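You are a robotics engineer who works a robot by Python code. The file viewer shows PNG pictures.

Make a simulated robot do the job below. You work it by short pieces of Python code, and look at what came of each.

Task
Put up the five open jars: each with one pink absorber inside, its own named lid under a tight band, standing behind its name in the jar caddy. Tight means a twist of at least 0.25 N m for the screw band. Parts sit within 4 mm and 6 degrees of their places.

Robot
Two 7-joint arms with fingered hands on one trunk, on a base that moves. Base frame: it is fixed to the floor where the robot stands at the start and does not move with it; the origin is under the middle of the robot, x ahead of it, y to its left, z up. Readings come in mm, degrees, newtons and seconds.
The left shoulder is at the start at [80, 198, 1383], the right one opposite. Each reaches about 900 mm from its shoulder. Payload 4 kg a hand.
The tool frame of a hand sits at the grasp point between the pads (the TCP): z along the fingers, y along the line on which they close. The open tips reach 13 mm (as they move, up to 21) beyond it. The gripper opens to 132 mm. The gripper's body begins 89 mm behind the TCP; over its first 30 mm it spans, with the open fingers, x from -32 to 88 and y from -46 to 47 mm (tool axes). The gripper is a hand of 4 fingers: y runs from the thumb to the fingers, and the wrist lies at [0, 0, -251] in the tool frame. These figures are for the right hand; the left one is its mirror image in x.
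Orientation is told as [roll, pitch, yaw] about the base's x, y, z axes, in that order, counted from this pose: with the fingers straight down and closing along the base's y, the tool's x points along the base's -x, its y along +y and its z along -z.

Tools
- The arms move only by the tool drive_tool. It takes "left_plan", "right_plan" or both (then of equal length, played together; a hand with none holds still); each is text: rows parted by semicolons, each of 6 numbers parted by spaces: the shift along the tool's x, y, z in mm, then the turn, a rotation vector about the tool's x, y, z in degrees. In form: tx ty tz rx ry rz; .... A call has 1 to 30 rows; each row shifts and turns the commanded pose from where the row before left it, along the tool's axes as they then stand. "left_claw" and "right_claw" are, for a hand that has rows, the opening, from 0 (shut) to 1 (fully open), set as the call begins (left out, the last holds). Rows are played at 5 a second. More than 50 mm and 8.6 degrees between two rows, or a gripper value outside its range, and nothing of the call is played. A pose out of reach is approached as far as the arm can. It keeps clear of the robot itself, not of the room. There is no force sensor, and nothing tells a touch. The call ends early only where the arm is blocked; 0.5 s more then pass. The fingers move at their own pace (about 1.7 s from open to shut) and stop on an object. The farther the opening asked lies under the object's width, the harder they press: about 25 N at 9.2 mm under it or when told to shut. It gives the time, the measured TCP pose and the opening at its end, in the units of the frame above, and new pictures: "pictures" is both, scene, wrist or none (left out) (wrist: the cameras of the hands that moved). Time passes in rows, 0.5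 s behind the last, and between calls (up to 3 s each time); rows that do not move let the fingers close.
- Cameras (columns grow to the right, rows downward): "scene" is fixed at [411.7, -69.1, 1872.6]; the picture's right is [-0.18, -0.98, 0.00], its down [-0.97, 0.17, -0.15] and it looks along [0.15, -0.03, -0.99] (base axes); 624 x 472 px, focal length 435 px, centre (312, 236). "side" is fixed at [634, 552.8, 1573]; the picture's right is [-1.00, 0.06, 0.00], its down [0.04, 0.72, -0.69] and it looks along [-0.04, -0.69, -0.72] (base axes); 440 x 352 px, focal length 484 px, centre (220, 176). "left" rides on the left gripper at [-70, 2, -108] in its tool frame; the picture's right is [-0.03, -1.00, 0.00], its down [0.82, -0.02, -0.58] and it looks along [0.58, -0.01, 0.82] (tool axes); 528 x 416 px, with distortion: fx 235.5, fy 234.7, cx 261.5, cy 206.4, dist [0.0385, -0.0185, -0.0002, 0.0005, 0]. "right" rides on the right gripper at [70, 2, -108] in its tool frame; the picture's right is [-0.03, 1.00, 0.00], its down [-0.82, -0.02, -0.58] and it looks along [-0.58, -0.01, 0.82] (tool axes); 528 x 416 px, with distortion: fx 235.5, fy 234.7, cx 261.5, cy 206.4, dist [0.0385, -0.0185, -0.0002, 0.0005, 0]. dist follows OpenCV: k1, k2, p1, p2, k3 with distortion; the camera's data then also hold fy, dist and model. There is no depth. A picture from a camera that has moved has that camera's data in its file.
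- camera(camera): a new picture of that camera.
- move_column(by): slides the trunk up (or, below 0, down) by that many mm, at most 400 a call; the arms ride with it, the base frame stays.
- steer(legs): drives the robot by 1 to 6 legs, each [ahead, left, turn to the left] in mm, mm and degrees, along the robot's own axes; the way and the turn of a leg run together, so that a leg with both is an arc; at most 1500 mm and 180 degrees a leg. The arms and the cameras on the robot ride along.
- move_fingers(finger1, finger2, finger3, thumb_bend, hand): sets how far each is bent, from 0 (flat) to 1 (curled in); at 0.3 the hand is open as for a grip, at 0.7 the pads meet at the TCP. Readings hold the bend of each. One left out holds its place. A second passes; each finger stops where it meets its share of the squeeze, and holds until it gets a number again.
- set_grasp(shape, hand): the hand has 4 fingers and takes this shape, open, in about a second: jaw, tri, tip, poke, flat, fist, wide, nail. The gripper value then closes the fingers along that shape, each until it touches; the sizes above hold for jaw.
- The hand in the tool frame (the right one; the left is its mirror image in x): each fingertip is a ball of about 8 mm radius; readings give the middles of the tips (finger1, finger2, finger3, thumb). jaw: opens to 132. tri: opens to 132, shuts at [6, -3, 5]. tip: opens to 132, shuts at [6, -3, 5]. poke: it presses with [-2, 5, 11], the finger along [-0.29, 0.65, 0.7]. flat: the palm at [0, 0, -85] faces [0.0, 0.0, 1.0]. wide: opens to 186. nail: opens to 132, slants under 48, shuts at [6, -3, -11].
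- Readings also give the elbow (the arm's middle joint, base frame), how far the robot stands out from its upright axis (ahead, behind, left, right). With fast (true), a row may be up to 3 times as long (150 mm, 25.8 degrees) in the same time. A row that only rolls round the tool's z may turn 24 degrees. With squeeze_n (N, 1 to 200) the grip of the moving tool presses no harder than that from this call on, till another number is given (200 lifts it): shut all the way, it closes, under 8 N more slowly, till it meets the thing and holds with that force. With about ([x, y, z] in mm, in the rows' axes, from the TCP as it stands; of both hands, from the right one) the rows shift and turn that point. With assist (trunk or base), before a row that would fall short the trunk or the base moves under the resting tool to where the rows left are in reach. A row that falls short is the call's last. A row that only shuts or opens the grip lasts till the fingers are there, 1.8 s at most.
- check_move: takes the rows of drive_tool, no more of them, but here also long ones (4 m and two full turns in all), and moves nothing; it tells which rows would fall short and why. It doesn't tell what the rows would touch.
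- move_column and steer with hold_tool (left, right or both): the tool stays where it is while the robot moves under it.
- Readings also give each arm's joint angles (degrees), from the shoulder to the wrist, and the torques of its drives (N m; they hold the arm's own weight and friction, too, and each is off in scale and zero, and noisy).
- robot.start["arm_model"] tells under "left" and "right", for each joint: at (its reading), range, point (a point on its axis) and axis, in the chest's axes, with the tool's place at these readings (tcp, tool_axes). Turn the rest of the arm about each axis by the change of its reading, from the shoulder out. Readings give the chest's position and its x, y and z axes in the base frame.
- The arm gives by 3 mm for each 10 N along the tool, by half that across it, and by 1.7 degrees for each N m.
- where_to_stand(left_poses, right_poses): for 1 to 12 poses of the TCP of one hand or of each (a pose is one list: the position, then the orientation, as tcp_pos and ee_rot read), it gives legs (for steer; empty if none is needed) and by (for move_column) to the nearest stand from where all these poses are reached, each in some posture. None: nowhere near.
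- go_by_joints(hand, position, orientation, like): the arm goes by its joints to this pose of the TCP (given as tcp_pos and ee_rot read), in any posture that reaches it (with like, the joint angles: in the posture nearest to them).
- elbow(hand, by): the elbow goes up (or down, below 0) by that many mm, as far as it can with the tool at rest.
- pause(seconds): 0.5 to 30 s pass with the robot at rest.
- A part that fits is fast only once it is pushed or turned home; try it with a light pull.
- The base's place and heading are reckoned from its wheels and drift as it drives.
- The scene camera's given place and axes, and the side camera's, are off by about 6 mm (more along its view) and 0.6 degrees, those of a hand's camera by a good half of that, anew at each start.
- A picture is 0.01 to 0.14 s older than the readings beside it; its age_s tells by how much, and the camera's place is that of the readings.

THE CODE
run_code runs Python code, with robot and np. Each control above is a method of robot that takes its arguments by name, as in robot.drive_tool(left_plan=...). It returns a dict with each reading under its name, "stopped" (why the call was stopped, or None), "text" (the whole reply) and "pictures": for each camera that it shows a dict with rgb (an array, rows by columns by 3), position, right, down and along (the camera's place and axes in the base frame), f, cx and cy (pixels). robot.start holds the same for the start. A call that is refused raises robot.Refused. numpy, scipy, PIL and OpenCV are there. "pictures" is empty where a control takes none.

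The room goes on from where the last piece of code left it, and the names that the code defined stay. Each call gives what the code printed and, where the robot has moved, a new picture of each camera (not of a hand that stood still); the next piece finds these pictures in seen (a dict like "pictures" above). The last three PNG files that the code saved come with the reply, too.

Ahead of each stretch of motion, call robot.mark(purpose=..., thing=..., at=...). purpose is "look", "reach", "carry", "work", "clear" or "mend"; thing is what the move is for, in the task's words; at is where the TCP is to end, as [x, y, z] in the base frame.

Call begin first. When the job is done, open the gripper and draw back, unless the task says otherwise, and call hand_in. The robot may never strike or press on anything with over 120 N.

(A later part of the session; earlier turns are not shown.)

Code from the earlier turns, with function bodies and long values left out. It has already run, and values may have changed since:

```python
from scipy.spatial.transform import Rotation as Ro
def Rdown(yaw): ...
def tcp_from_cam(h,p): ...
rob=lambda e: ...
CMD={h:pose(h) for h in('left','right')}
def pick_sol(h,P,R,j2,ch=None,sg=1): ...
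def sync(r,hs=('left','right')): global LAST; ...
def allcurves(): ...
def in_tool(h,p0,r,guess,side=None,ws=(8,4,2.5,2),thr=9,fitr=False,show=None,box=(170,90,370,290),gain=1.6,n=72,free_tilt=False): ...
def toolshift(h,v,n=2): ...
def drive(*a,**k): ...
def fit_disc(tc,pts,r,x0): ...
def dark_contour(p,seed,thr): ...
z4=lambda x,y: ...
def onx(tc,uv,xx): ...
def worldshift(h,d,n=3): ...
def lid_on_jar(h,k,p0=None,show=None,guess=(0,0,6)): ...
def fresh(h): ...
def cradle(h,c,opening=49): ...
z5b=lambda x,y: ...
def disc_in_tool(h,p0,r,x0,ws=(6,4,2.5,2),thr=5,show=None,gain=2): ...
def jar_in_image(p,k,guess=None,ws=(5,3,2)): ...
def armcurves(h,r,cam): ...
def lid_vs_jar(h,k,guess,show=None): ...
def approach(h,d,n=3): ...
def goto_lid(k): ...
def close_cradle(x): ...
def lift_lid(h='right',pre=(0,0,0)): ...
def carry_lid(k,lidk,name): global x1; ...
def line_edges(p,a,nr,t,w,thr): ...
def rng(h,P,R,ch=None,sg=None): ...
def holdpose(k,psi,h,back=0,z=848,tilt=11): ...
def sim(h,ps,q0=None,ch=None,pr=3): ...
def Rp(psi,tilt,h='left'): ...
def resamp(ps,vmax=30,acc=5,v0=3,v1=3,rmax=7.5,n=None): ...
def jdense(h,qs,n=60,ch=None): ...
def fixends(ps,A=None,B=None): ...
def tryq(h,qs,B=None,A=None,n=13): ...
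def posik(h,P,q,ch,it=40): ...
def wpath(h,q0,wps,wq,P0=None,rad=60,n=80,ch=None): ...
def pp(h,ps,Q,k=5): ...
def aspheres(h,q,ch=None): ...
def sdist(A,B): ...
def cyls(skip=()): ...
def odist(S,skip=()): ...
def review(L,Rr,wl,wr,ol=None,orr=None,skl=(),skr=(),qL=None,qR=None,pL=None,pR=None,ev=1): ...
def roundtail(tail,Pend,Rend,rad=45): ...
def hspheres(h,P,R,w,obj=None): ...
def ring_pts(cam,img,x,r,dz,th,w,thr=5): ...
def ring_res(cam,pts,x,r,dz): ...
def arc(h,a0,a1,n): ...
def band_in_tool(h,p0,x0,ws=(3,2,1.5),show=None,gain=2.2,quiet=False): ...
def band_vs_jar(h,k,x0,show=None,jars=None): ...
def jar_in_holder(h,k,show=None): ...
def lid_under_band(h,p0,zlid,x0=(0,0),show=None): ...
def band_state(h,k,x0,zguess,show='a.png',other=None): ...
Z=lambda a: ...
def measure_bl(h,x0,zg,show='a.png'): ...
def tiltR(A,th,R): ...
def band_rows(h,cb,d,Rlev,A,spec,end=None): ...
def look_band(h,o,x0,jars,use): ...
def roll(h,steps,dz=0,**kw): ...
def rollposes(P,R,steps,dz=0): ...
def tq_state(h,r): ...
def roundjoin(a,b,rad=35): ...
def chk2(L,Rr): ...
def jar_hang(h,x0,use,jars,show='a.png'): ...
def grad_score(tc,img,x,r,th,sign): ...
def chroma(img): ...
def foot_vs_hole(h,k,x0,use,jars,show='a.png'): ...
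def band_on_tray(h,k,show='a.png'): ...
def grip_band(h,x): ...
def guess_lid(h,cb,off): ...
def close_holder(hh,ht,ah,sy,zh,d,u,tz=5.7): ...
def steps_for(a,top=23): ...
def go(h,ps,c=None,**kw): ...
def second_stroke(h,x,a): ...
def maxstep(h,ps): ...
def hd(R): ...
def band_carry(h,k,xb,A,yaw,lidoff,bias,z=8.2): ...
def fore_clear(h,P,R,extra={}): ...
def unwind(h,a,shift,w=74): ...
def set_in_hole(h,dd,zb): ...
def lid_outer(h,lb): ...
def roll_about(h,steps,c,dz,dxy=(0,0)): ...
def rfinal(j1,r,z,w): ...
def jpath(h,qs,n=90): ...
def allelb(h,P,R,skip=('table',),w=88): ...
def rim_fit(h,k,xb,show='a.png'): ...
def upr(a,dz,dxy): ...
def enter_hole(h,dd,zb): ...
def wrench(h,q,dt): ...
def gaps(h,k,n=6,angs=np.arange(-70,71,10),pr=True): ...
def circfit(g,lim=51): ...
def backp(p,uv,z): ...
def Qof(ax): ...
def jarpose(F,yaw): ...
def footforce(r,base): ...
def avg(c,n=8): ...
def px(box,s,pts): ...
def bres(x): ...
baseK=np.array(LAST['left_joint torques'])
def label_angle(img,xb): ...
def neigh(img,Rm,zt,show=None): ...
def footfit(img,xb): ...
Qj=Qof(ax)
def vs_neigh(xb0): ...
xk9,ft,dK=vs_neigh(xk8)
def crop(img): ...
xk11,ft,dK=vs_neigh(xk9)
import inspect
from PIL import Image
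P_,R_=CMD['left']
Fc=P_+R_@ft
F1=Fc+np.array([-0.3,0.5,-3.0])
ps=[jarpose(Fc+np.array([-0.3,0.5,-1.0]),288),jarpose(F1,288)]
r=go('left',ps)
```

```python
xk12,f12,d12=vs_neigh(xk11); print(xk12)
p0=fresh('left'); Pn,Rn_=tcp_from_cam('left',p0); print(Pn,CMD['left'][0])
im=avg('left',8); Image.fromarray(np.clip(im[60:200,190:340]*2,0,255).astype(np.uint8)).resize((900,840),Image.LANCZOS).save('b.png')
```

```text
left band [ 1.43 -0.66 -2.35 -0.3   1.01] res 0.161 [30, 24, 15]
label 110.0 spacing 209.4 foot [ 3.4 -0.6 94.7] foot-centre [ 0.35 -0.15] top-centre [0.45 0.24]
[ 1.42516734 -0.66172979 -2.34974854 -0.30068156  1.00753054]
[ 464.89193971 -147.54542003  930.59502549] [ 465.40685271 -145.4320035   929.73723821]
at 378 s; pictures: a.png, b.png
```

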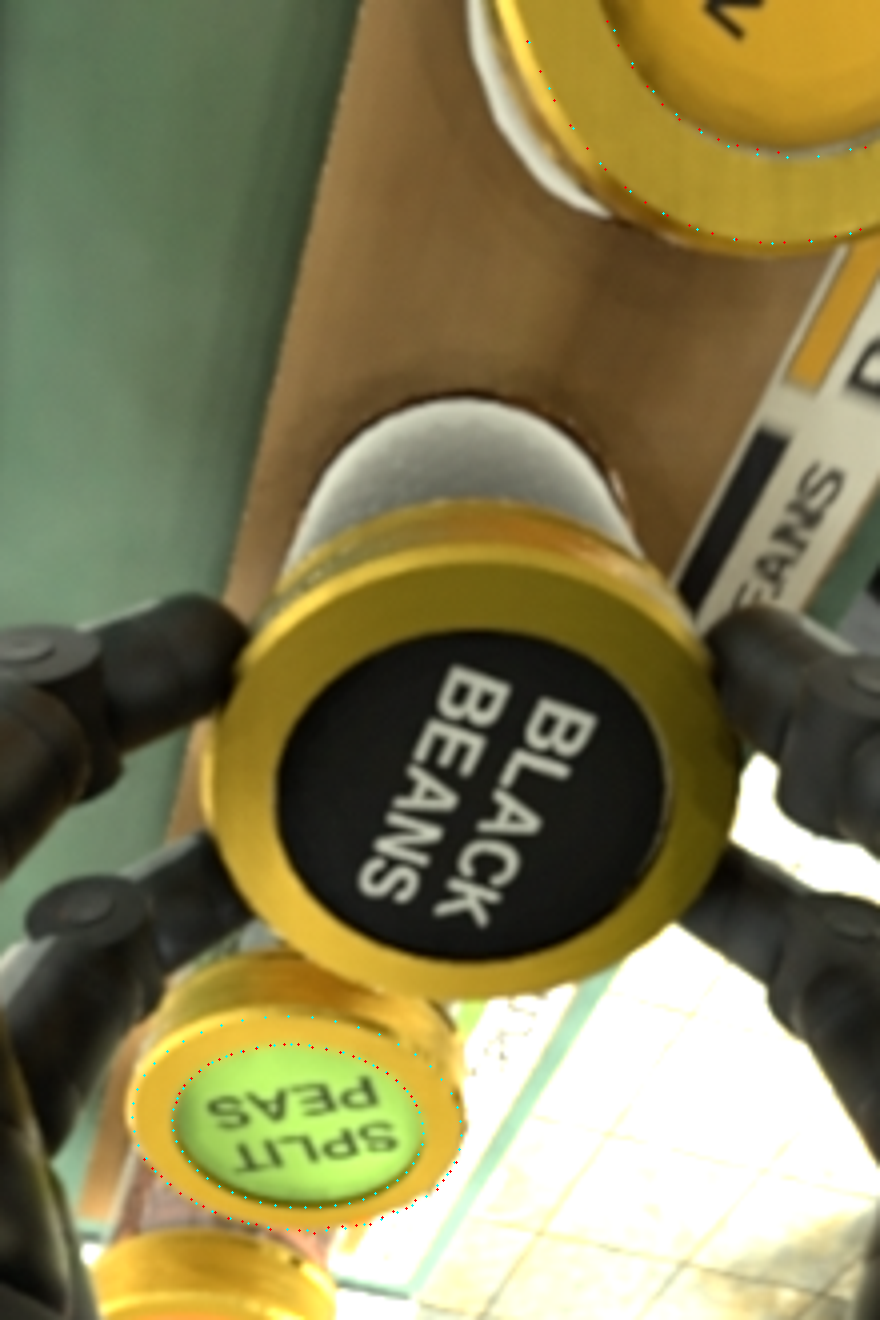

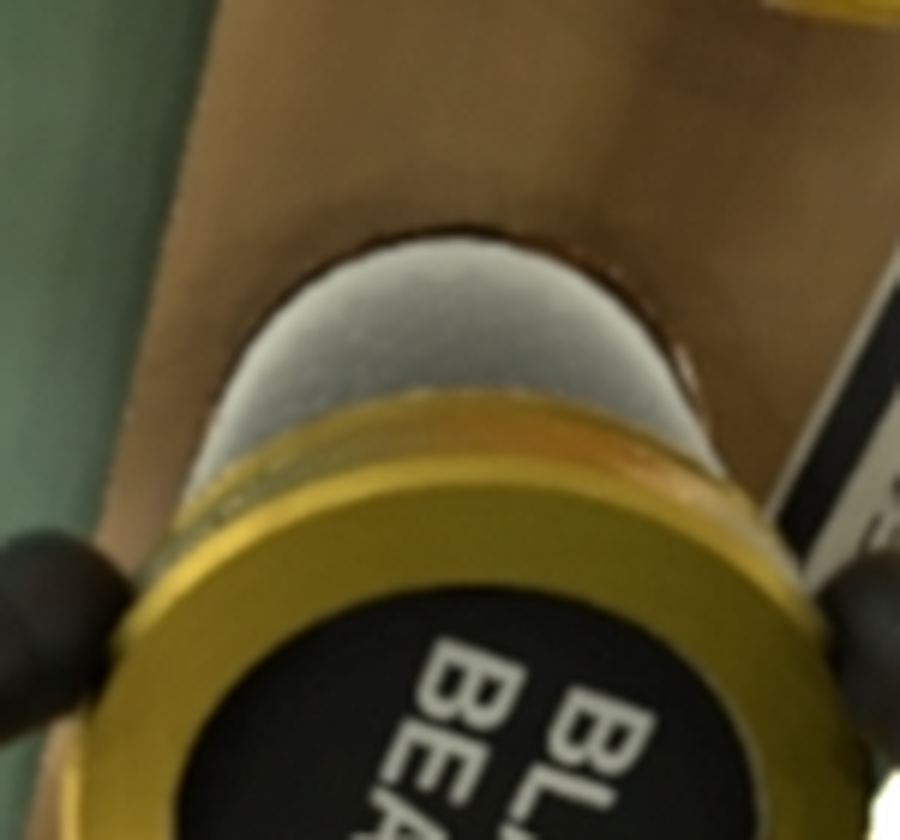

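```python
P_,R_=CMD['left']; Fc=P_+R_@ft
ps=[]
for i in range(1,8):
    u=min(1,i/3)
    ps.append(jarpose(Fc+np.array([-1.0*u,-0.2*u,-1.2*max(0,(i-2)/5)]),288-i*1.0))
r=go('left',ps)
footforce(r,baseK); tq_state('left',r)
```

```text
t 380.2 stopped None chest [194.2, -158.2, 1311.9]
  left [463.0, -145.6, 930.1] [-0.1, -1.3, -79.1] err [-1.3, 0.2, 1.6] [-0.26, -0.1, -0.1] w 57.9 
    q [-43.5, -58.4, 85.6, 86.4, 60.7, -147.5, 114.7] tq [0.63, 3.02, 8.04, 5.81, 0.23, 0.0, -0.26] 
    tips [[-17.6, 36.1, 5.1], [18.2, 36.7, 5.1], [17.9, -38.5, 4.8], [-18.7, -36.7, 4.9]]
force on foot [0.1 0.5 6.3] res [ 1.2  0.6  1.5 -1.9  0.4 -0.2 -0.3]
  j7 114.7 tq7 -0.26 lag -0.1 z 930.1 w 57.9 tips x [-17.6, 18.2, 17.9, -18.7] | holder [0.08, 6.89, 11.17, 8.64, 0.7, 0.23, 0.07] (38, 8)
at 380 s; pictures: scene, left, side
```

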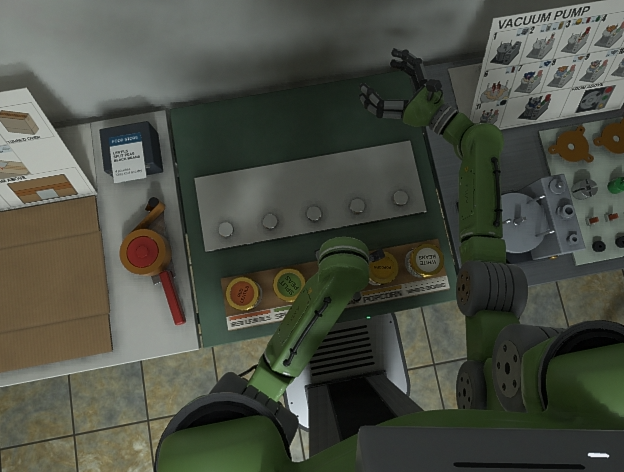

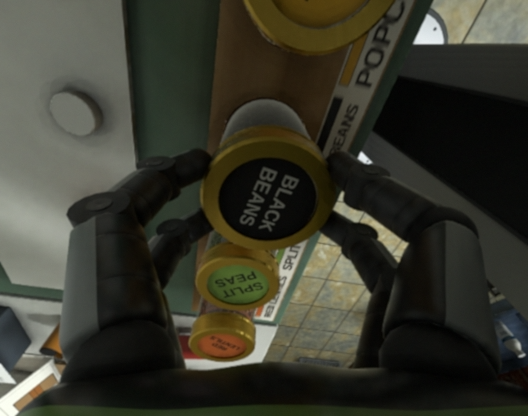

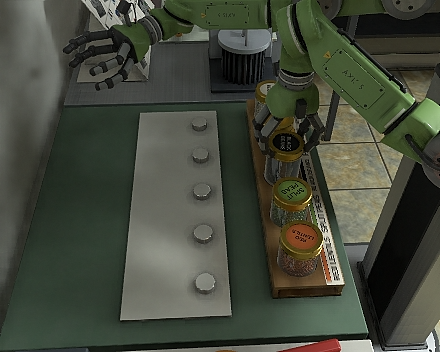

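```python
xk13,f13,d13=vs_neigh(xk12); print(xk13)
p0=fresh('left'); Pn,Rn_=tcp_from_cam('left',p0); print(Pn,CMD['left'][0])
im=avg('left',12); Image.fromarray(np.clip(im[80:180,200:330]*2,0,255).astype(np.uint8)).resize((1040,800),Image.LANCZOS).save('b.png')
im=avg('side',12); Image.fromarray(np.clip(im[120:230,240:330]*2,0,255).astype(np.uint8)).resize((810,990),Image.LANCZOS).save('c.png')
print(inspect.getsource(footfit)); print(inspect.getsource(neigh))
```

```text
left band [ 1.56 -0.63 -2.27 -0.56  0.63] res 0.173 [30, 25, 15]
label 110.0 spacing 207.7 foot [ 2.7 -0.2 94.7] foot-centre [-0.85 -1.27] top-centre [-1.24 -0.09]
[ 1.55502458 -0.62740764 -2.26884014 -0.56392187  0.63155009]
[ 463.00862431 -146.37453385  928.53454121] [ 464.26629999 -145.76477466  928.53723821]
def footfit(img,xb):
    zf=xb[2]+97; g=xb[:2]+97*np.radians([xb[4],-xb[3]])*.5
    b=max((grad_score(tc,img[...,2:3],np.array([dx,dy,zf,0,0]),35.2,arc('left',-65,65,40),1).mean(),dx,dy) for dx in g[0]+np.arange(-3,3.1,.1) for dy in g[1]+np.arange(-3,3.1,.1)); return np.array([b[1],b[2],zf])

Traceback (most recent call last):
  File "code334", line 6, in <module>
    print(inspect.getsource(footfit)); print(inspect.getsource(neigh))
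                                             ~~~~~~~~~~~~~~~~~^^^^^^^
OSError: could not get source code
at 380 s; pictures: a.png, b.png, c.png
```

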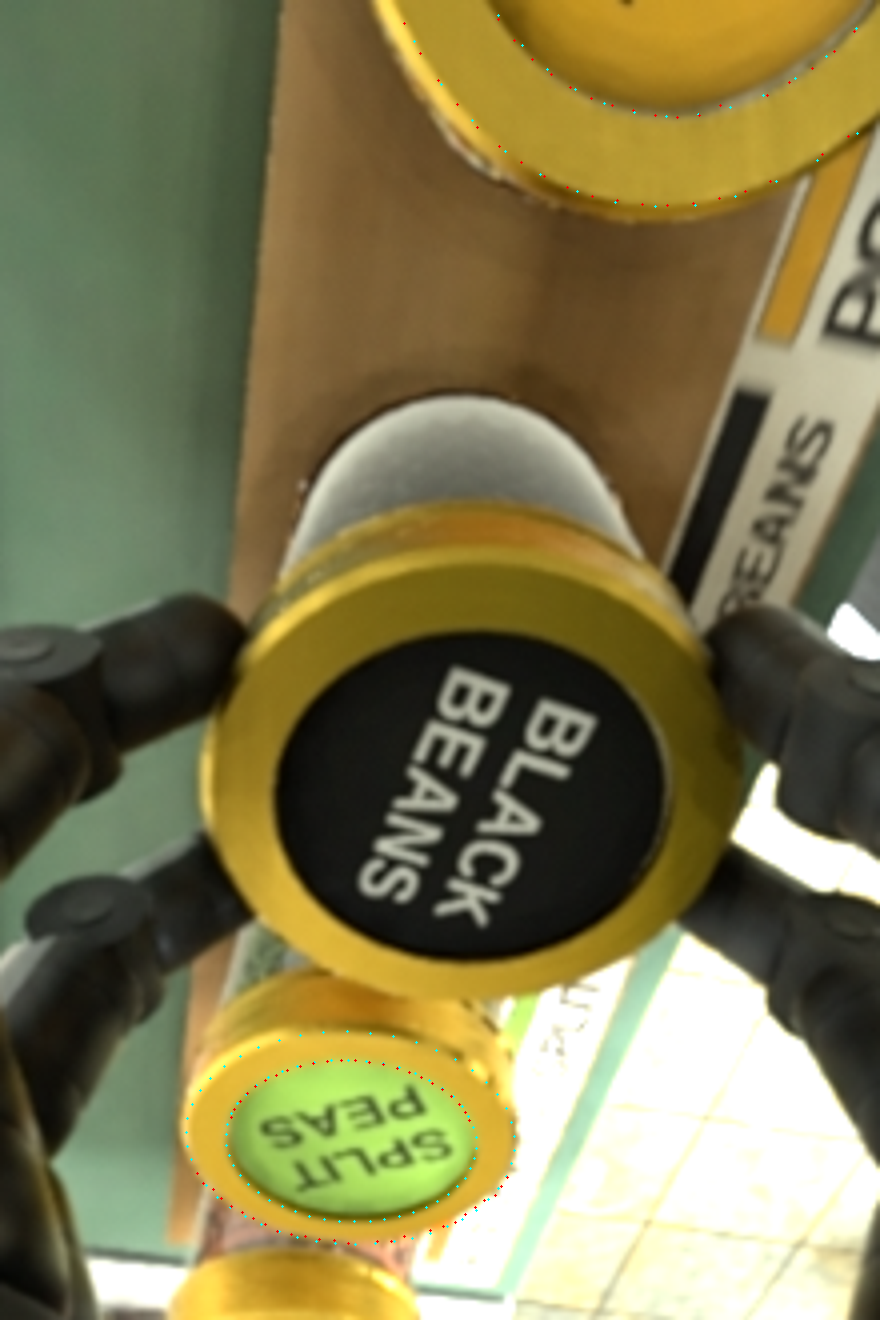

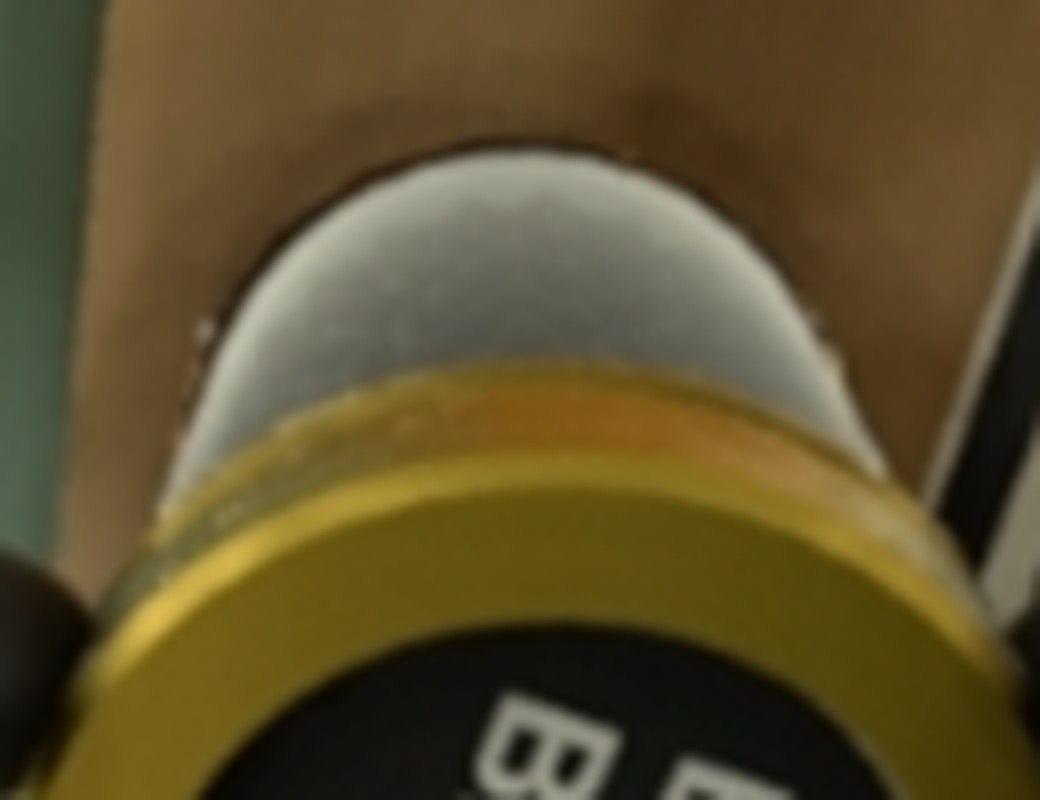

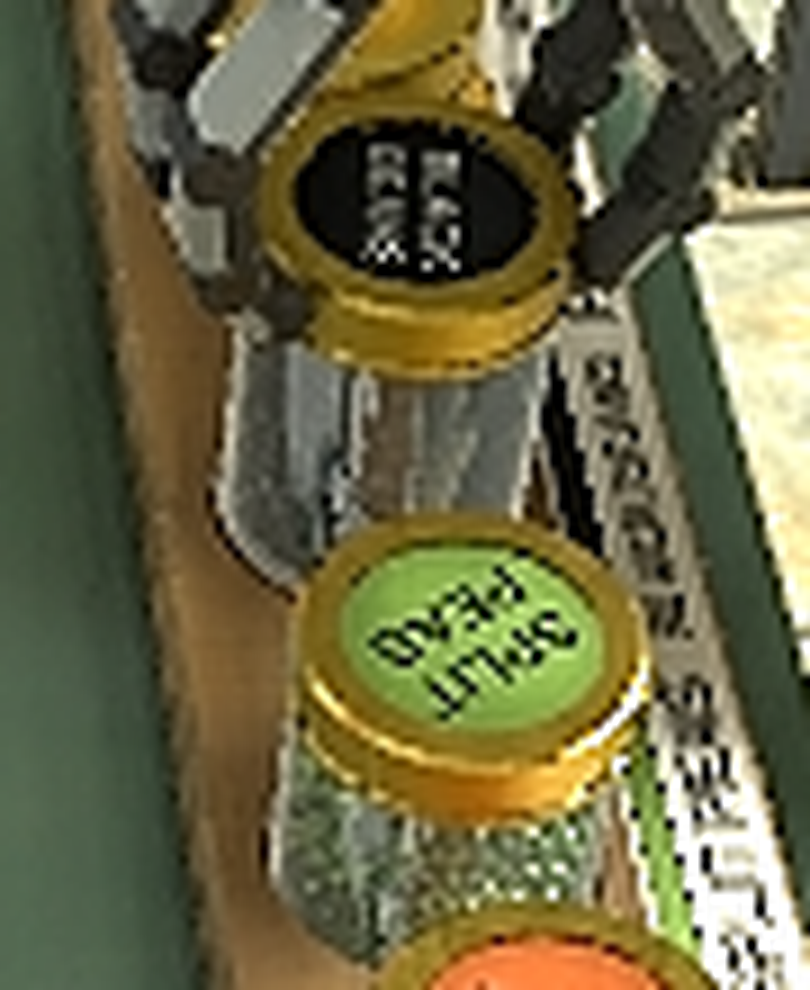

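```python
P_,R_=CMD['left']; Fc=P_+R_@ft
ps=[]
for i in range(1,7):
    u=min(1,i/2)
    ps.append(jarpose(Fc+np.array([0.45*u,-0.1*u,-4.5*i/6]),281-i*0.5))
r=go('left',ps)
footforce(r,baseK); tq_state('left',r)
```

```text
t 381.9 stopped None chest [192.4, -159.1, 1313.3]
  left [463.4, -146.4, 927.6] [-0.3, -1.6, -81.5] err [-1.3, -0.5, 3.6] [-0.59, 0.07, 0.5] w 57.9 
    q [-42.9, -57.6, 84.7, 86.4, 60.9, -147.3, 111.6] tq [-0.7, 1.59, 6.24, 5.04, -0.09, -0.16, -0.59] 
    tips [[-17.6, 36.1, 5.1], [18.2, 36.7, 5.1], [17.9, -38.5, 4.8], [-18.7, -36.7, 4.9]]
force on foot [-0.9  0.3 10.8] res [-2.2 -0.5  1.  -0.7  0.1 -0.3 -8.4]
  j7 111.6 tq7 -0.59 lag 0.5 z 927.6 w 57.9 tips x [-17.6, 18.2, 17.9, -18.7] | holder [0.01, 7.09, 11.33, 8.62, 0.7, 0.22, 0.08] (38, 8)
at 382 s; pictures: scene, side
```

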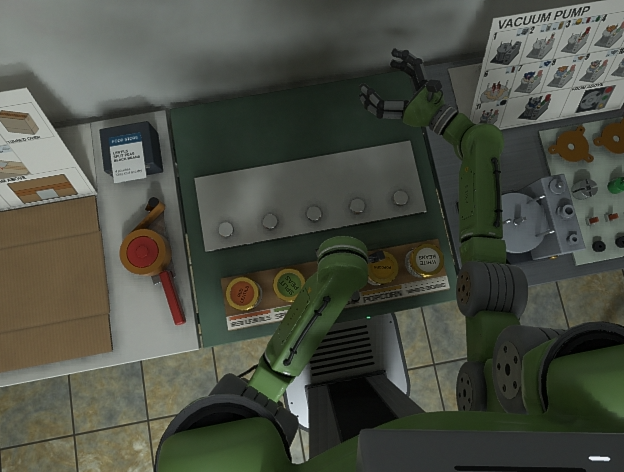

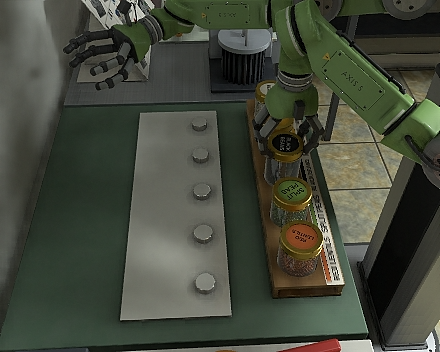

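```python
xk14,f14,d14=vs_neigh(xk13); print(xk14)
p0=fresh('left'); Pn,Rn_=tcp_from_cam('left',p0); print(Pn,CMD['left'][0])
im=avg('left',16); Image.fromarray(np.clip(im[80:180,200:330]*2,0,255).astype(np.uint8)).resize((1040,800),Image.LANCZOS).save('b.png')
im=avg('side',16); Image.fromarray(np.clip(im[120:310,235:355]*2,0,255).astype(np.uint8)).resize((720,1140),Image.LANCZOS).save('c.png')
```

```text
left band [ 1.36 -0.77 -2.84 -0.27  0.91] res 0.208 [30, 25, 15]
label 109.5 spacing 207.4 foot [ 3.4 -0.7 94.2] foot-centre [-1.08 -0.89] top-centre [-0.56 -0.15]
[ 1.35663655 -0.76587546 -2.84239773 -0.26894404  0.9095498 ]
[ 463.54076203 -146.07329078  926.09401958] [ 464.6513     -145.91623619  924.03723821]
at 382 s; pictures: a.png, b.png, c.png
```

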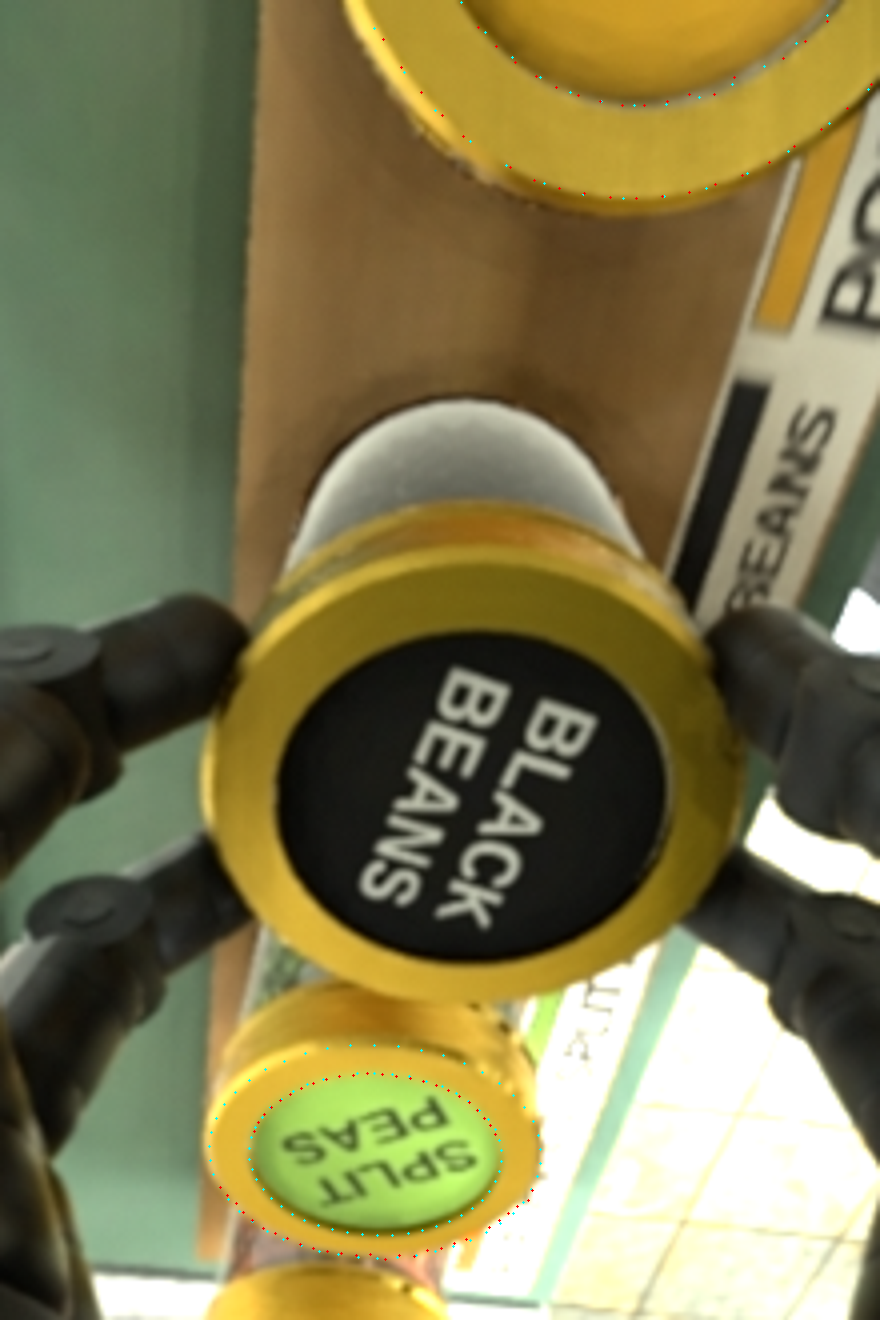

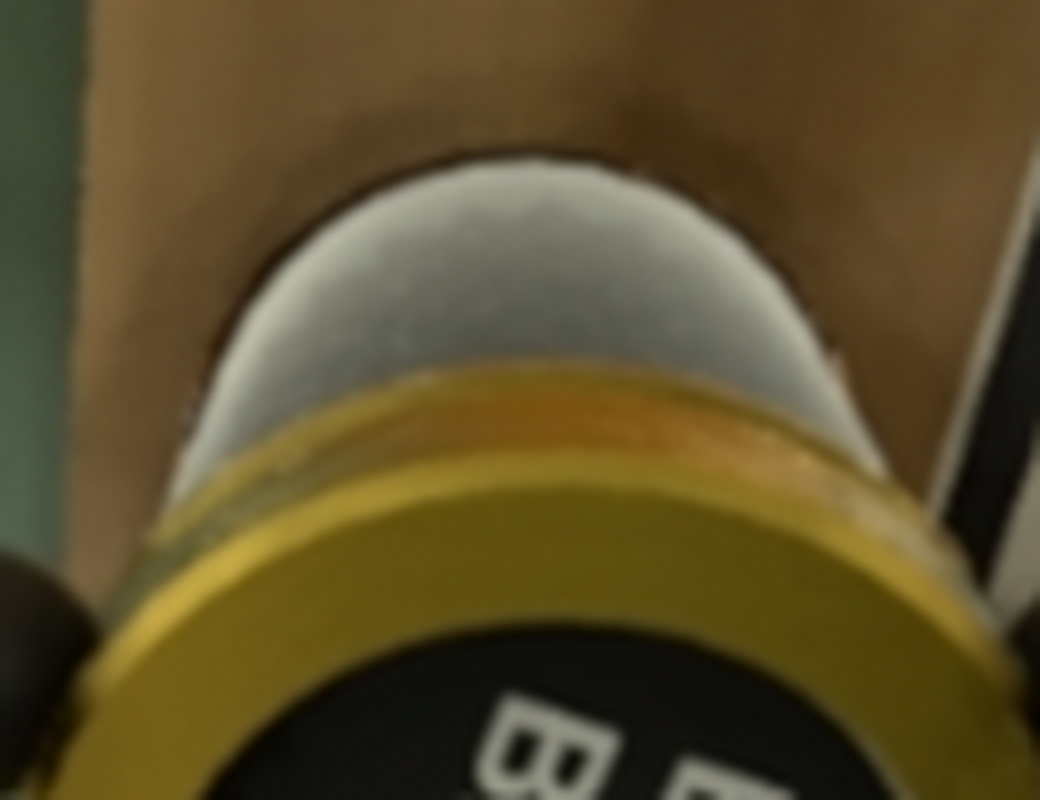

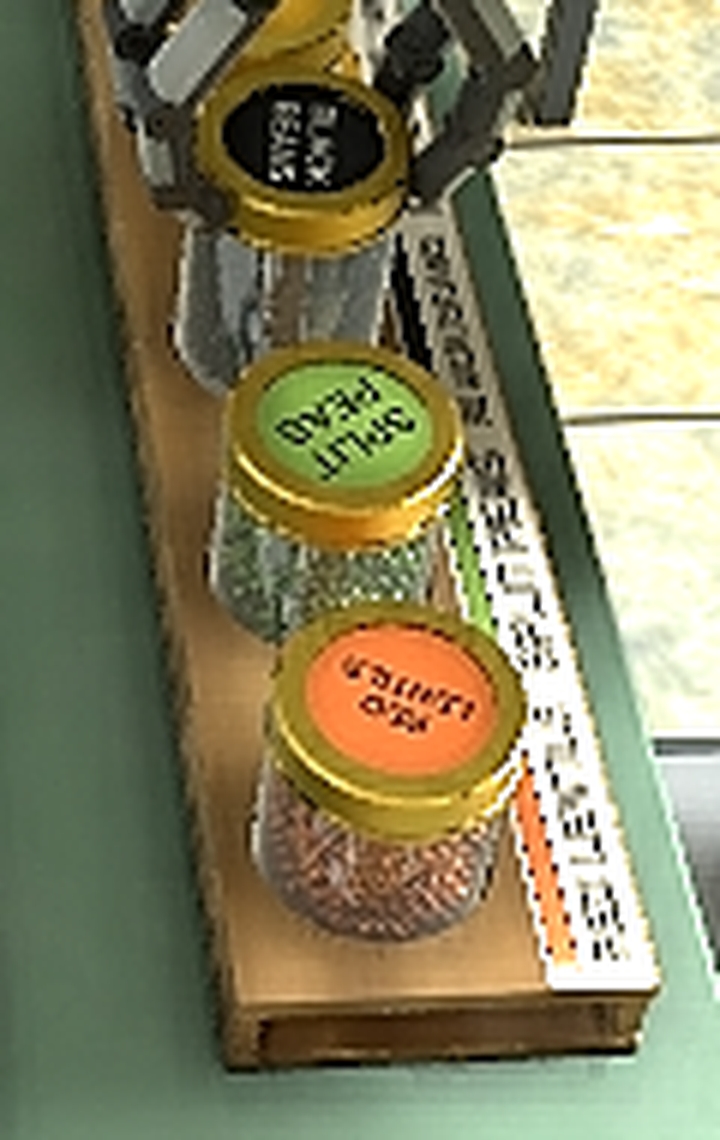

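```python
def jarpose2(F,yaw,u,th):
    Rn=Ro.from_rotvec(np.radians(th)*np.cross([0,0,1.],u)).as_matrix()@Rdown(yaw)@Qj
    return np.array(F)-Rn@ft,Rn
P_,R_=CMD['left']; Fk=P_+R_@ft; uk=np.array([0.55,-0.835,0])
robot.mark(purpose="work",thing="black beans jar, eased into its hole in the jar caddy",at=[466,-150,923])
seq=[(0,.5,.8),(0,.9,1.7),(0.4,.9,2.5),(1.0,.5,2.5),(1.6,-.1,2.5),(2.1,-.8,2.5)]
ps=[jarpose2(Fk+a*uk+[0,0,z],278,uk,t) for a,z,t in seq]
r=go('left',ps)
footforce(r,baseK); tq_state('left',r)
```

```text
t 383.5 stopped None chest [191.1, -156.5, 1313.0]
  left [465.6, -147.6, 927.8] [-1.0, 0.5, -81.7] err [-2.5, 3.5, 4.7] [-0.7, -0.32, 0.3] w 58.7 
    q [-43.8, -55.4, 86.7, 81.8, 63.5, -151.5, 115.5] tq [-0.66, 4.45, 7.71, 4.64, 0.38, 0.81, -0.48] 
    tips [[-17.7, 35.5, 3.9], [17.9, 35.0, 4.7], [17.8, -37.9, 4.8], [-19.1, -38.1, 4.8]]
force on foot [-3.4  4.3 13. ] res [-1.4  2.   2.3 -3.8  0.7 -0.9 -5.4]
  j7 115.5 tq7 -0.48 lag 0.29 z 927.8 w 58.7 tips x [-17.7, 17.9, 17.8, -19.1] | holder [-0.03, 6.86, 11.33, 8.73, 0.7, 0.23, 0.06] (38, 8)
at 383 s; pictures: scene, side
```

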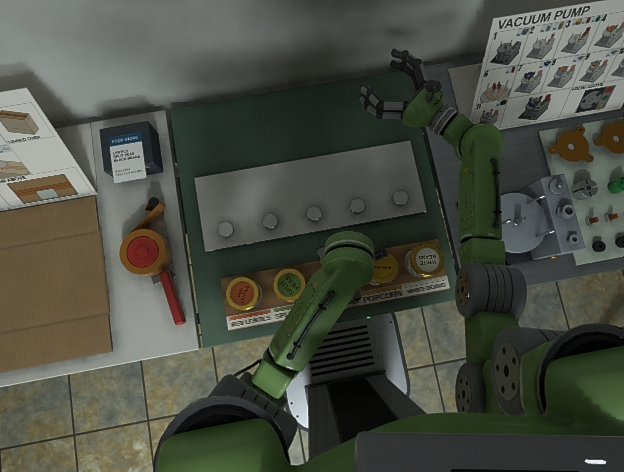

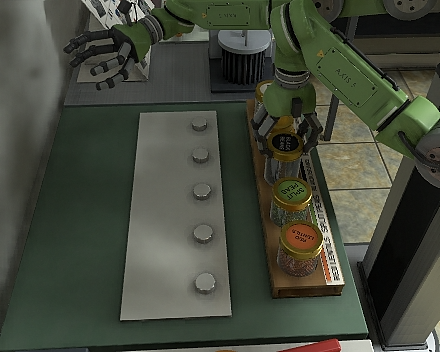

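```python
xk15,f15,d15=vs_neigh(xk14); print(xk15)
p0=fresh('left'); Pn,Rn_=tcp_from_cam('left',p0); print(Pn,CMD['left'][0])
ax=(f15-xk15[:3]); ax=Rn_@ax/np.linalg.norm(ax); print('axis down',ax, np.degrees(ax[:2]))
im=avg('left',16); Image.fromarray(np.clip(im[80:180,200:330]*2,0,255).astype(np.uint8)).resize((1040,800),Image.LANCZOS).save('b.png')
im=avg('side',16); Image.fromarray(np.clip(im[120:230,240:330]*2,0,255).astype(np.uint8)).resize((810,990),Image.LANCZOS).save('c.png')
```

```text
left band [ 1.86 -1.91 -3.15 -1.07 -0.15] res 0.17 [29, 24, 16]
label 109.5 spacing 208.9 foot [ 2.  -0.7 93.8] foot-centre [-1.28 -0.65] top-centre [-0.55 -1.68]
[ 1.85808842 -1.90710587 -3.1521781  -1.07167919 -0.15034372]
[ 464.55663226 -147.24579768  926.65781502] [ 468.08550897 -151.1299898   923.07787189]
axis down [-0.00760678  0.01062351 -0.999895  ] [-0.4358362   0.60868202]
at 383 s; pictures: a.png, b.png, c.png
```

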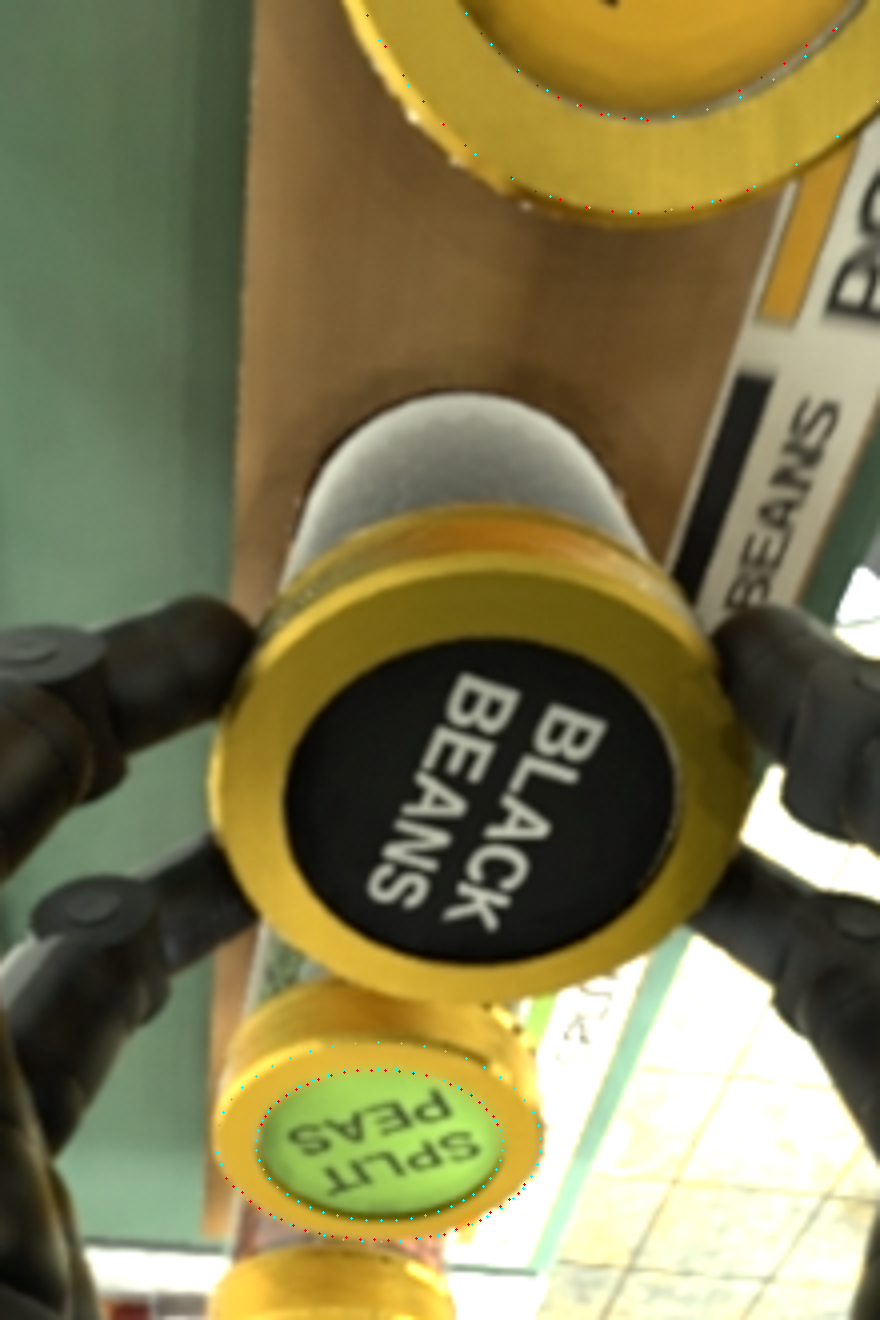

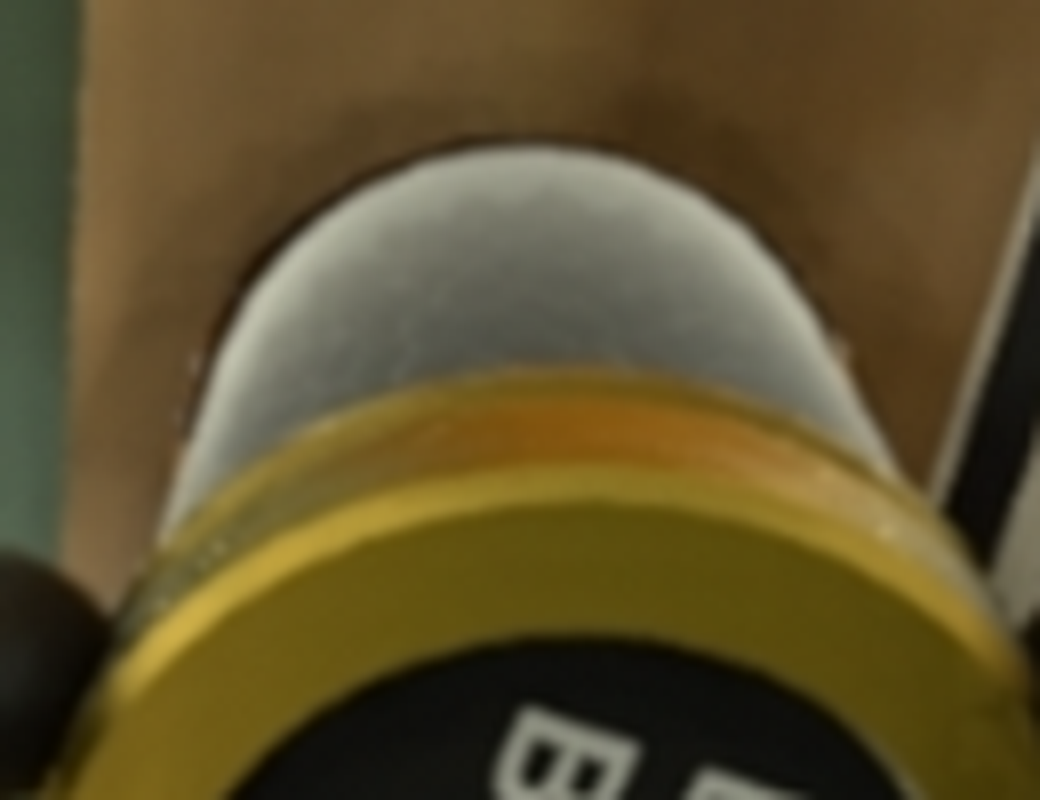

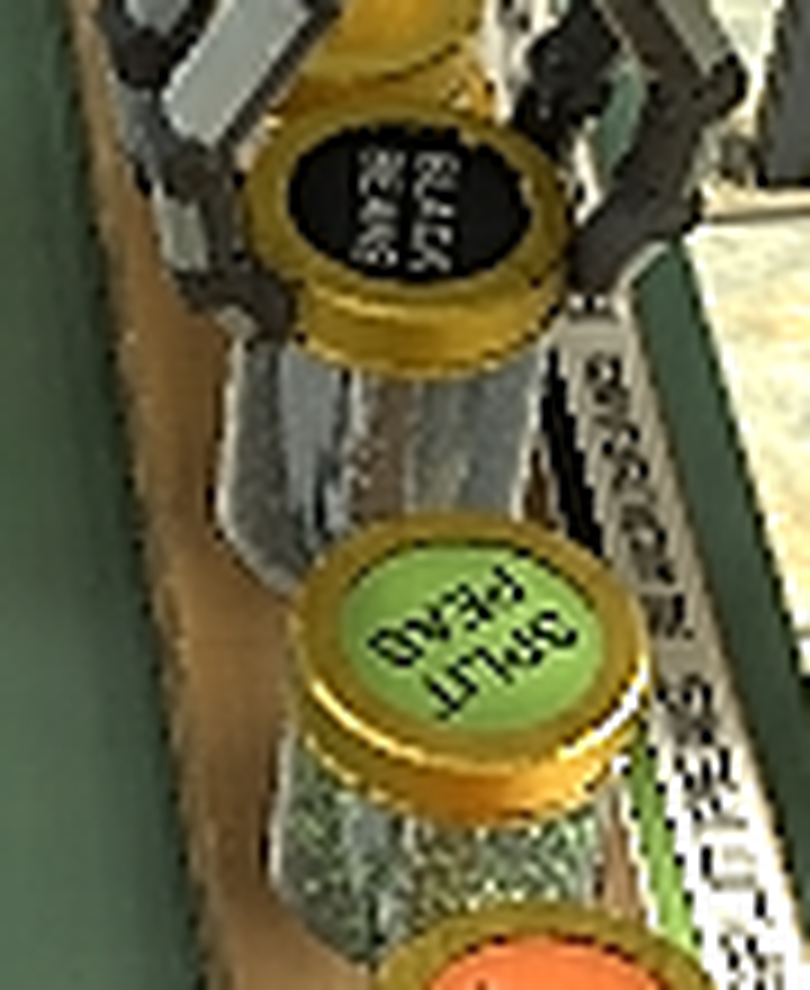

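```python
robot.mark(purpose="mend",thing="black beans jar, caught in its hole: unload and turn it",at=[465,-146,929.5])
seq=[(1.2,1.0,1.7,278.5),(0.5,3.0,0.8,279),(0,4.8,0,279.5),(0,5.6,0,281),(0,5.6,0,284),(0,5.6,0,286.5),(0,5.4,0,287.5)]
ps=[jarpose2(Fk+a*uk+[0,0,z],y,uk,t) for a,z,t,y in seq]
r=go('left',ps)
footforce(r,baseK); tq_state('left',r)
```

```text
t 385.2 stopped None chest [195.8, -158.5, 1311.9]
  left [465.2, -146.9, 927.1] [-0.4, -1.4, -72.9] err [0.4, -1.2, -2.3] [-0.43, 0.13, -0.41] w 58.2 
    q [-43.1, -58.6, 85.9, 86.0, 60.4, -146.8, 119.9] tq [0.98, 5.13, 11.23, 8.31, -0.34, -0.39, 0.03] 
    tips [[-18.5, 36.4, 5.5], [17.6, 36.2, 5.4], [18.0, -37.9, 5.1], [-19.2, -37.3, 5.3]]
force on foot [-1.1 -0.7 -1.7] res [ 1.   0.5  1.2 -1.6 -0.1  0.   7.2]
  j7 119.9 tq7 0.03 lag -0.4 z 927.1 w 58.2 tips x [-18.5, 17.6, 18.0, -19.2] | holder [-0.08, 7.34, 11.05, 8.26, 0.73, 0.27, 0.03] (38, 8)
at 385 s; pictures: scene, left, side
```

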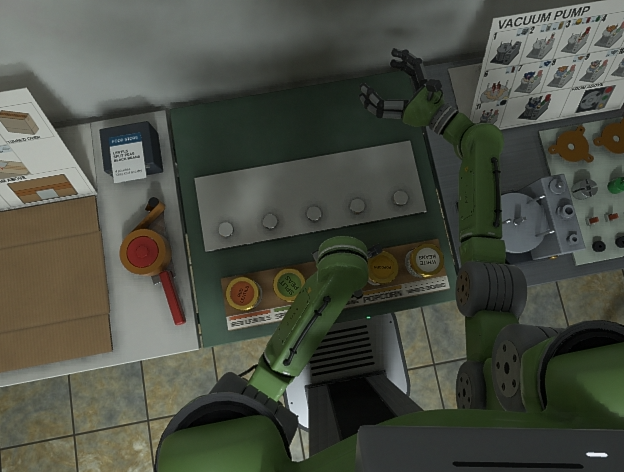

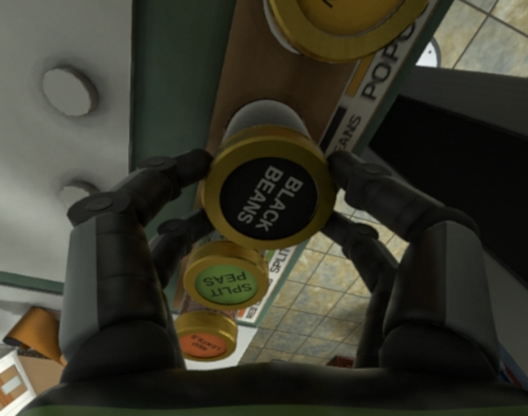

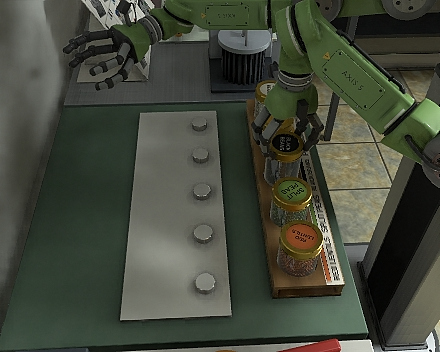

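```python
xk16,f16,d16=vs_neigh(xk14); print(xk16)
p0=fresh('left'); Pn,Rn_=tcp_from_cam('left',p0); print(Pn,CMD['left'][0])
ax=(f16-xk16[:3]); ax=Rn_@ax/np.linalg.norm(ax); print('axis down',ax, np.degrees(ax[:2]))
im=avg('left',16); Image.fromarray(np.clip(im[80:180,200:330]*2,0,255).astype(np.uint8)).resize((1040,800),Image.LANCZOS).save('b.png')
im=avg('side',16); Image.fromarray(np.clip(im[120:230,240:330]*2,0,255).astype(np.uint8)).resize((810,990),Image.LANCZOS).save('c.png')
```

```text
left band [ 1.23 -1.21 -2.29 -0.34  0.96] res 0.204 [30, 23, 15]
label 117.5 spacing 208.3 foot [ 3.2 -1.2 94.7] foot-centre [-0.82 -0.98] top-centre [-0.27 -0.26]
[ 1.23076504 -1.21422594 -2.29059411 -0.33997823  0.96093489]
[ 464.04826315 -146.01782988  927.51419068] [ 464.84736116 -145.74204728  929.43723821]
axis down [-0.00567867 -0.0074255  -1.00004273] [-0.3253636  -0.42544987]
at 385 s; pictures: a.png, b.png, c.png
```

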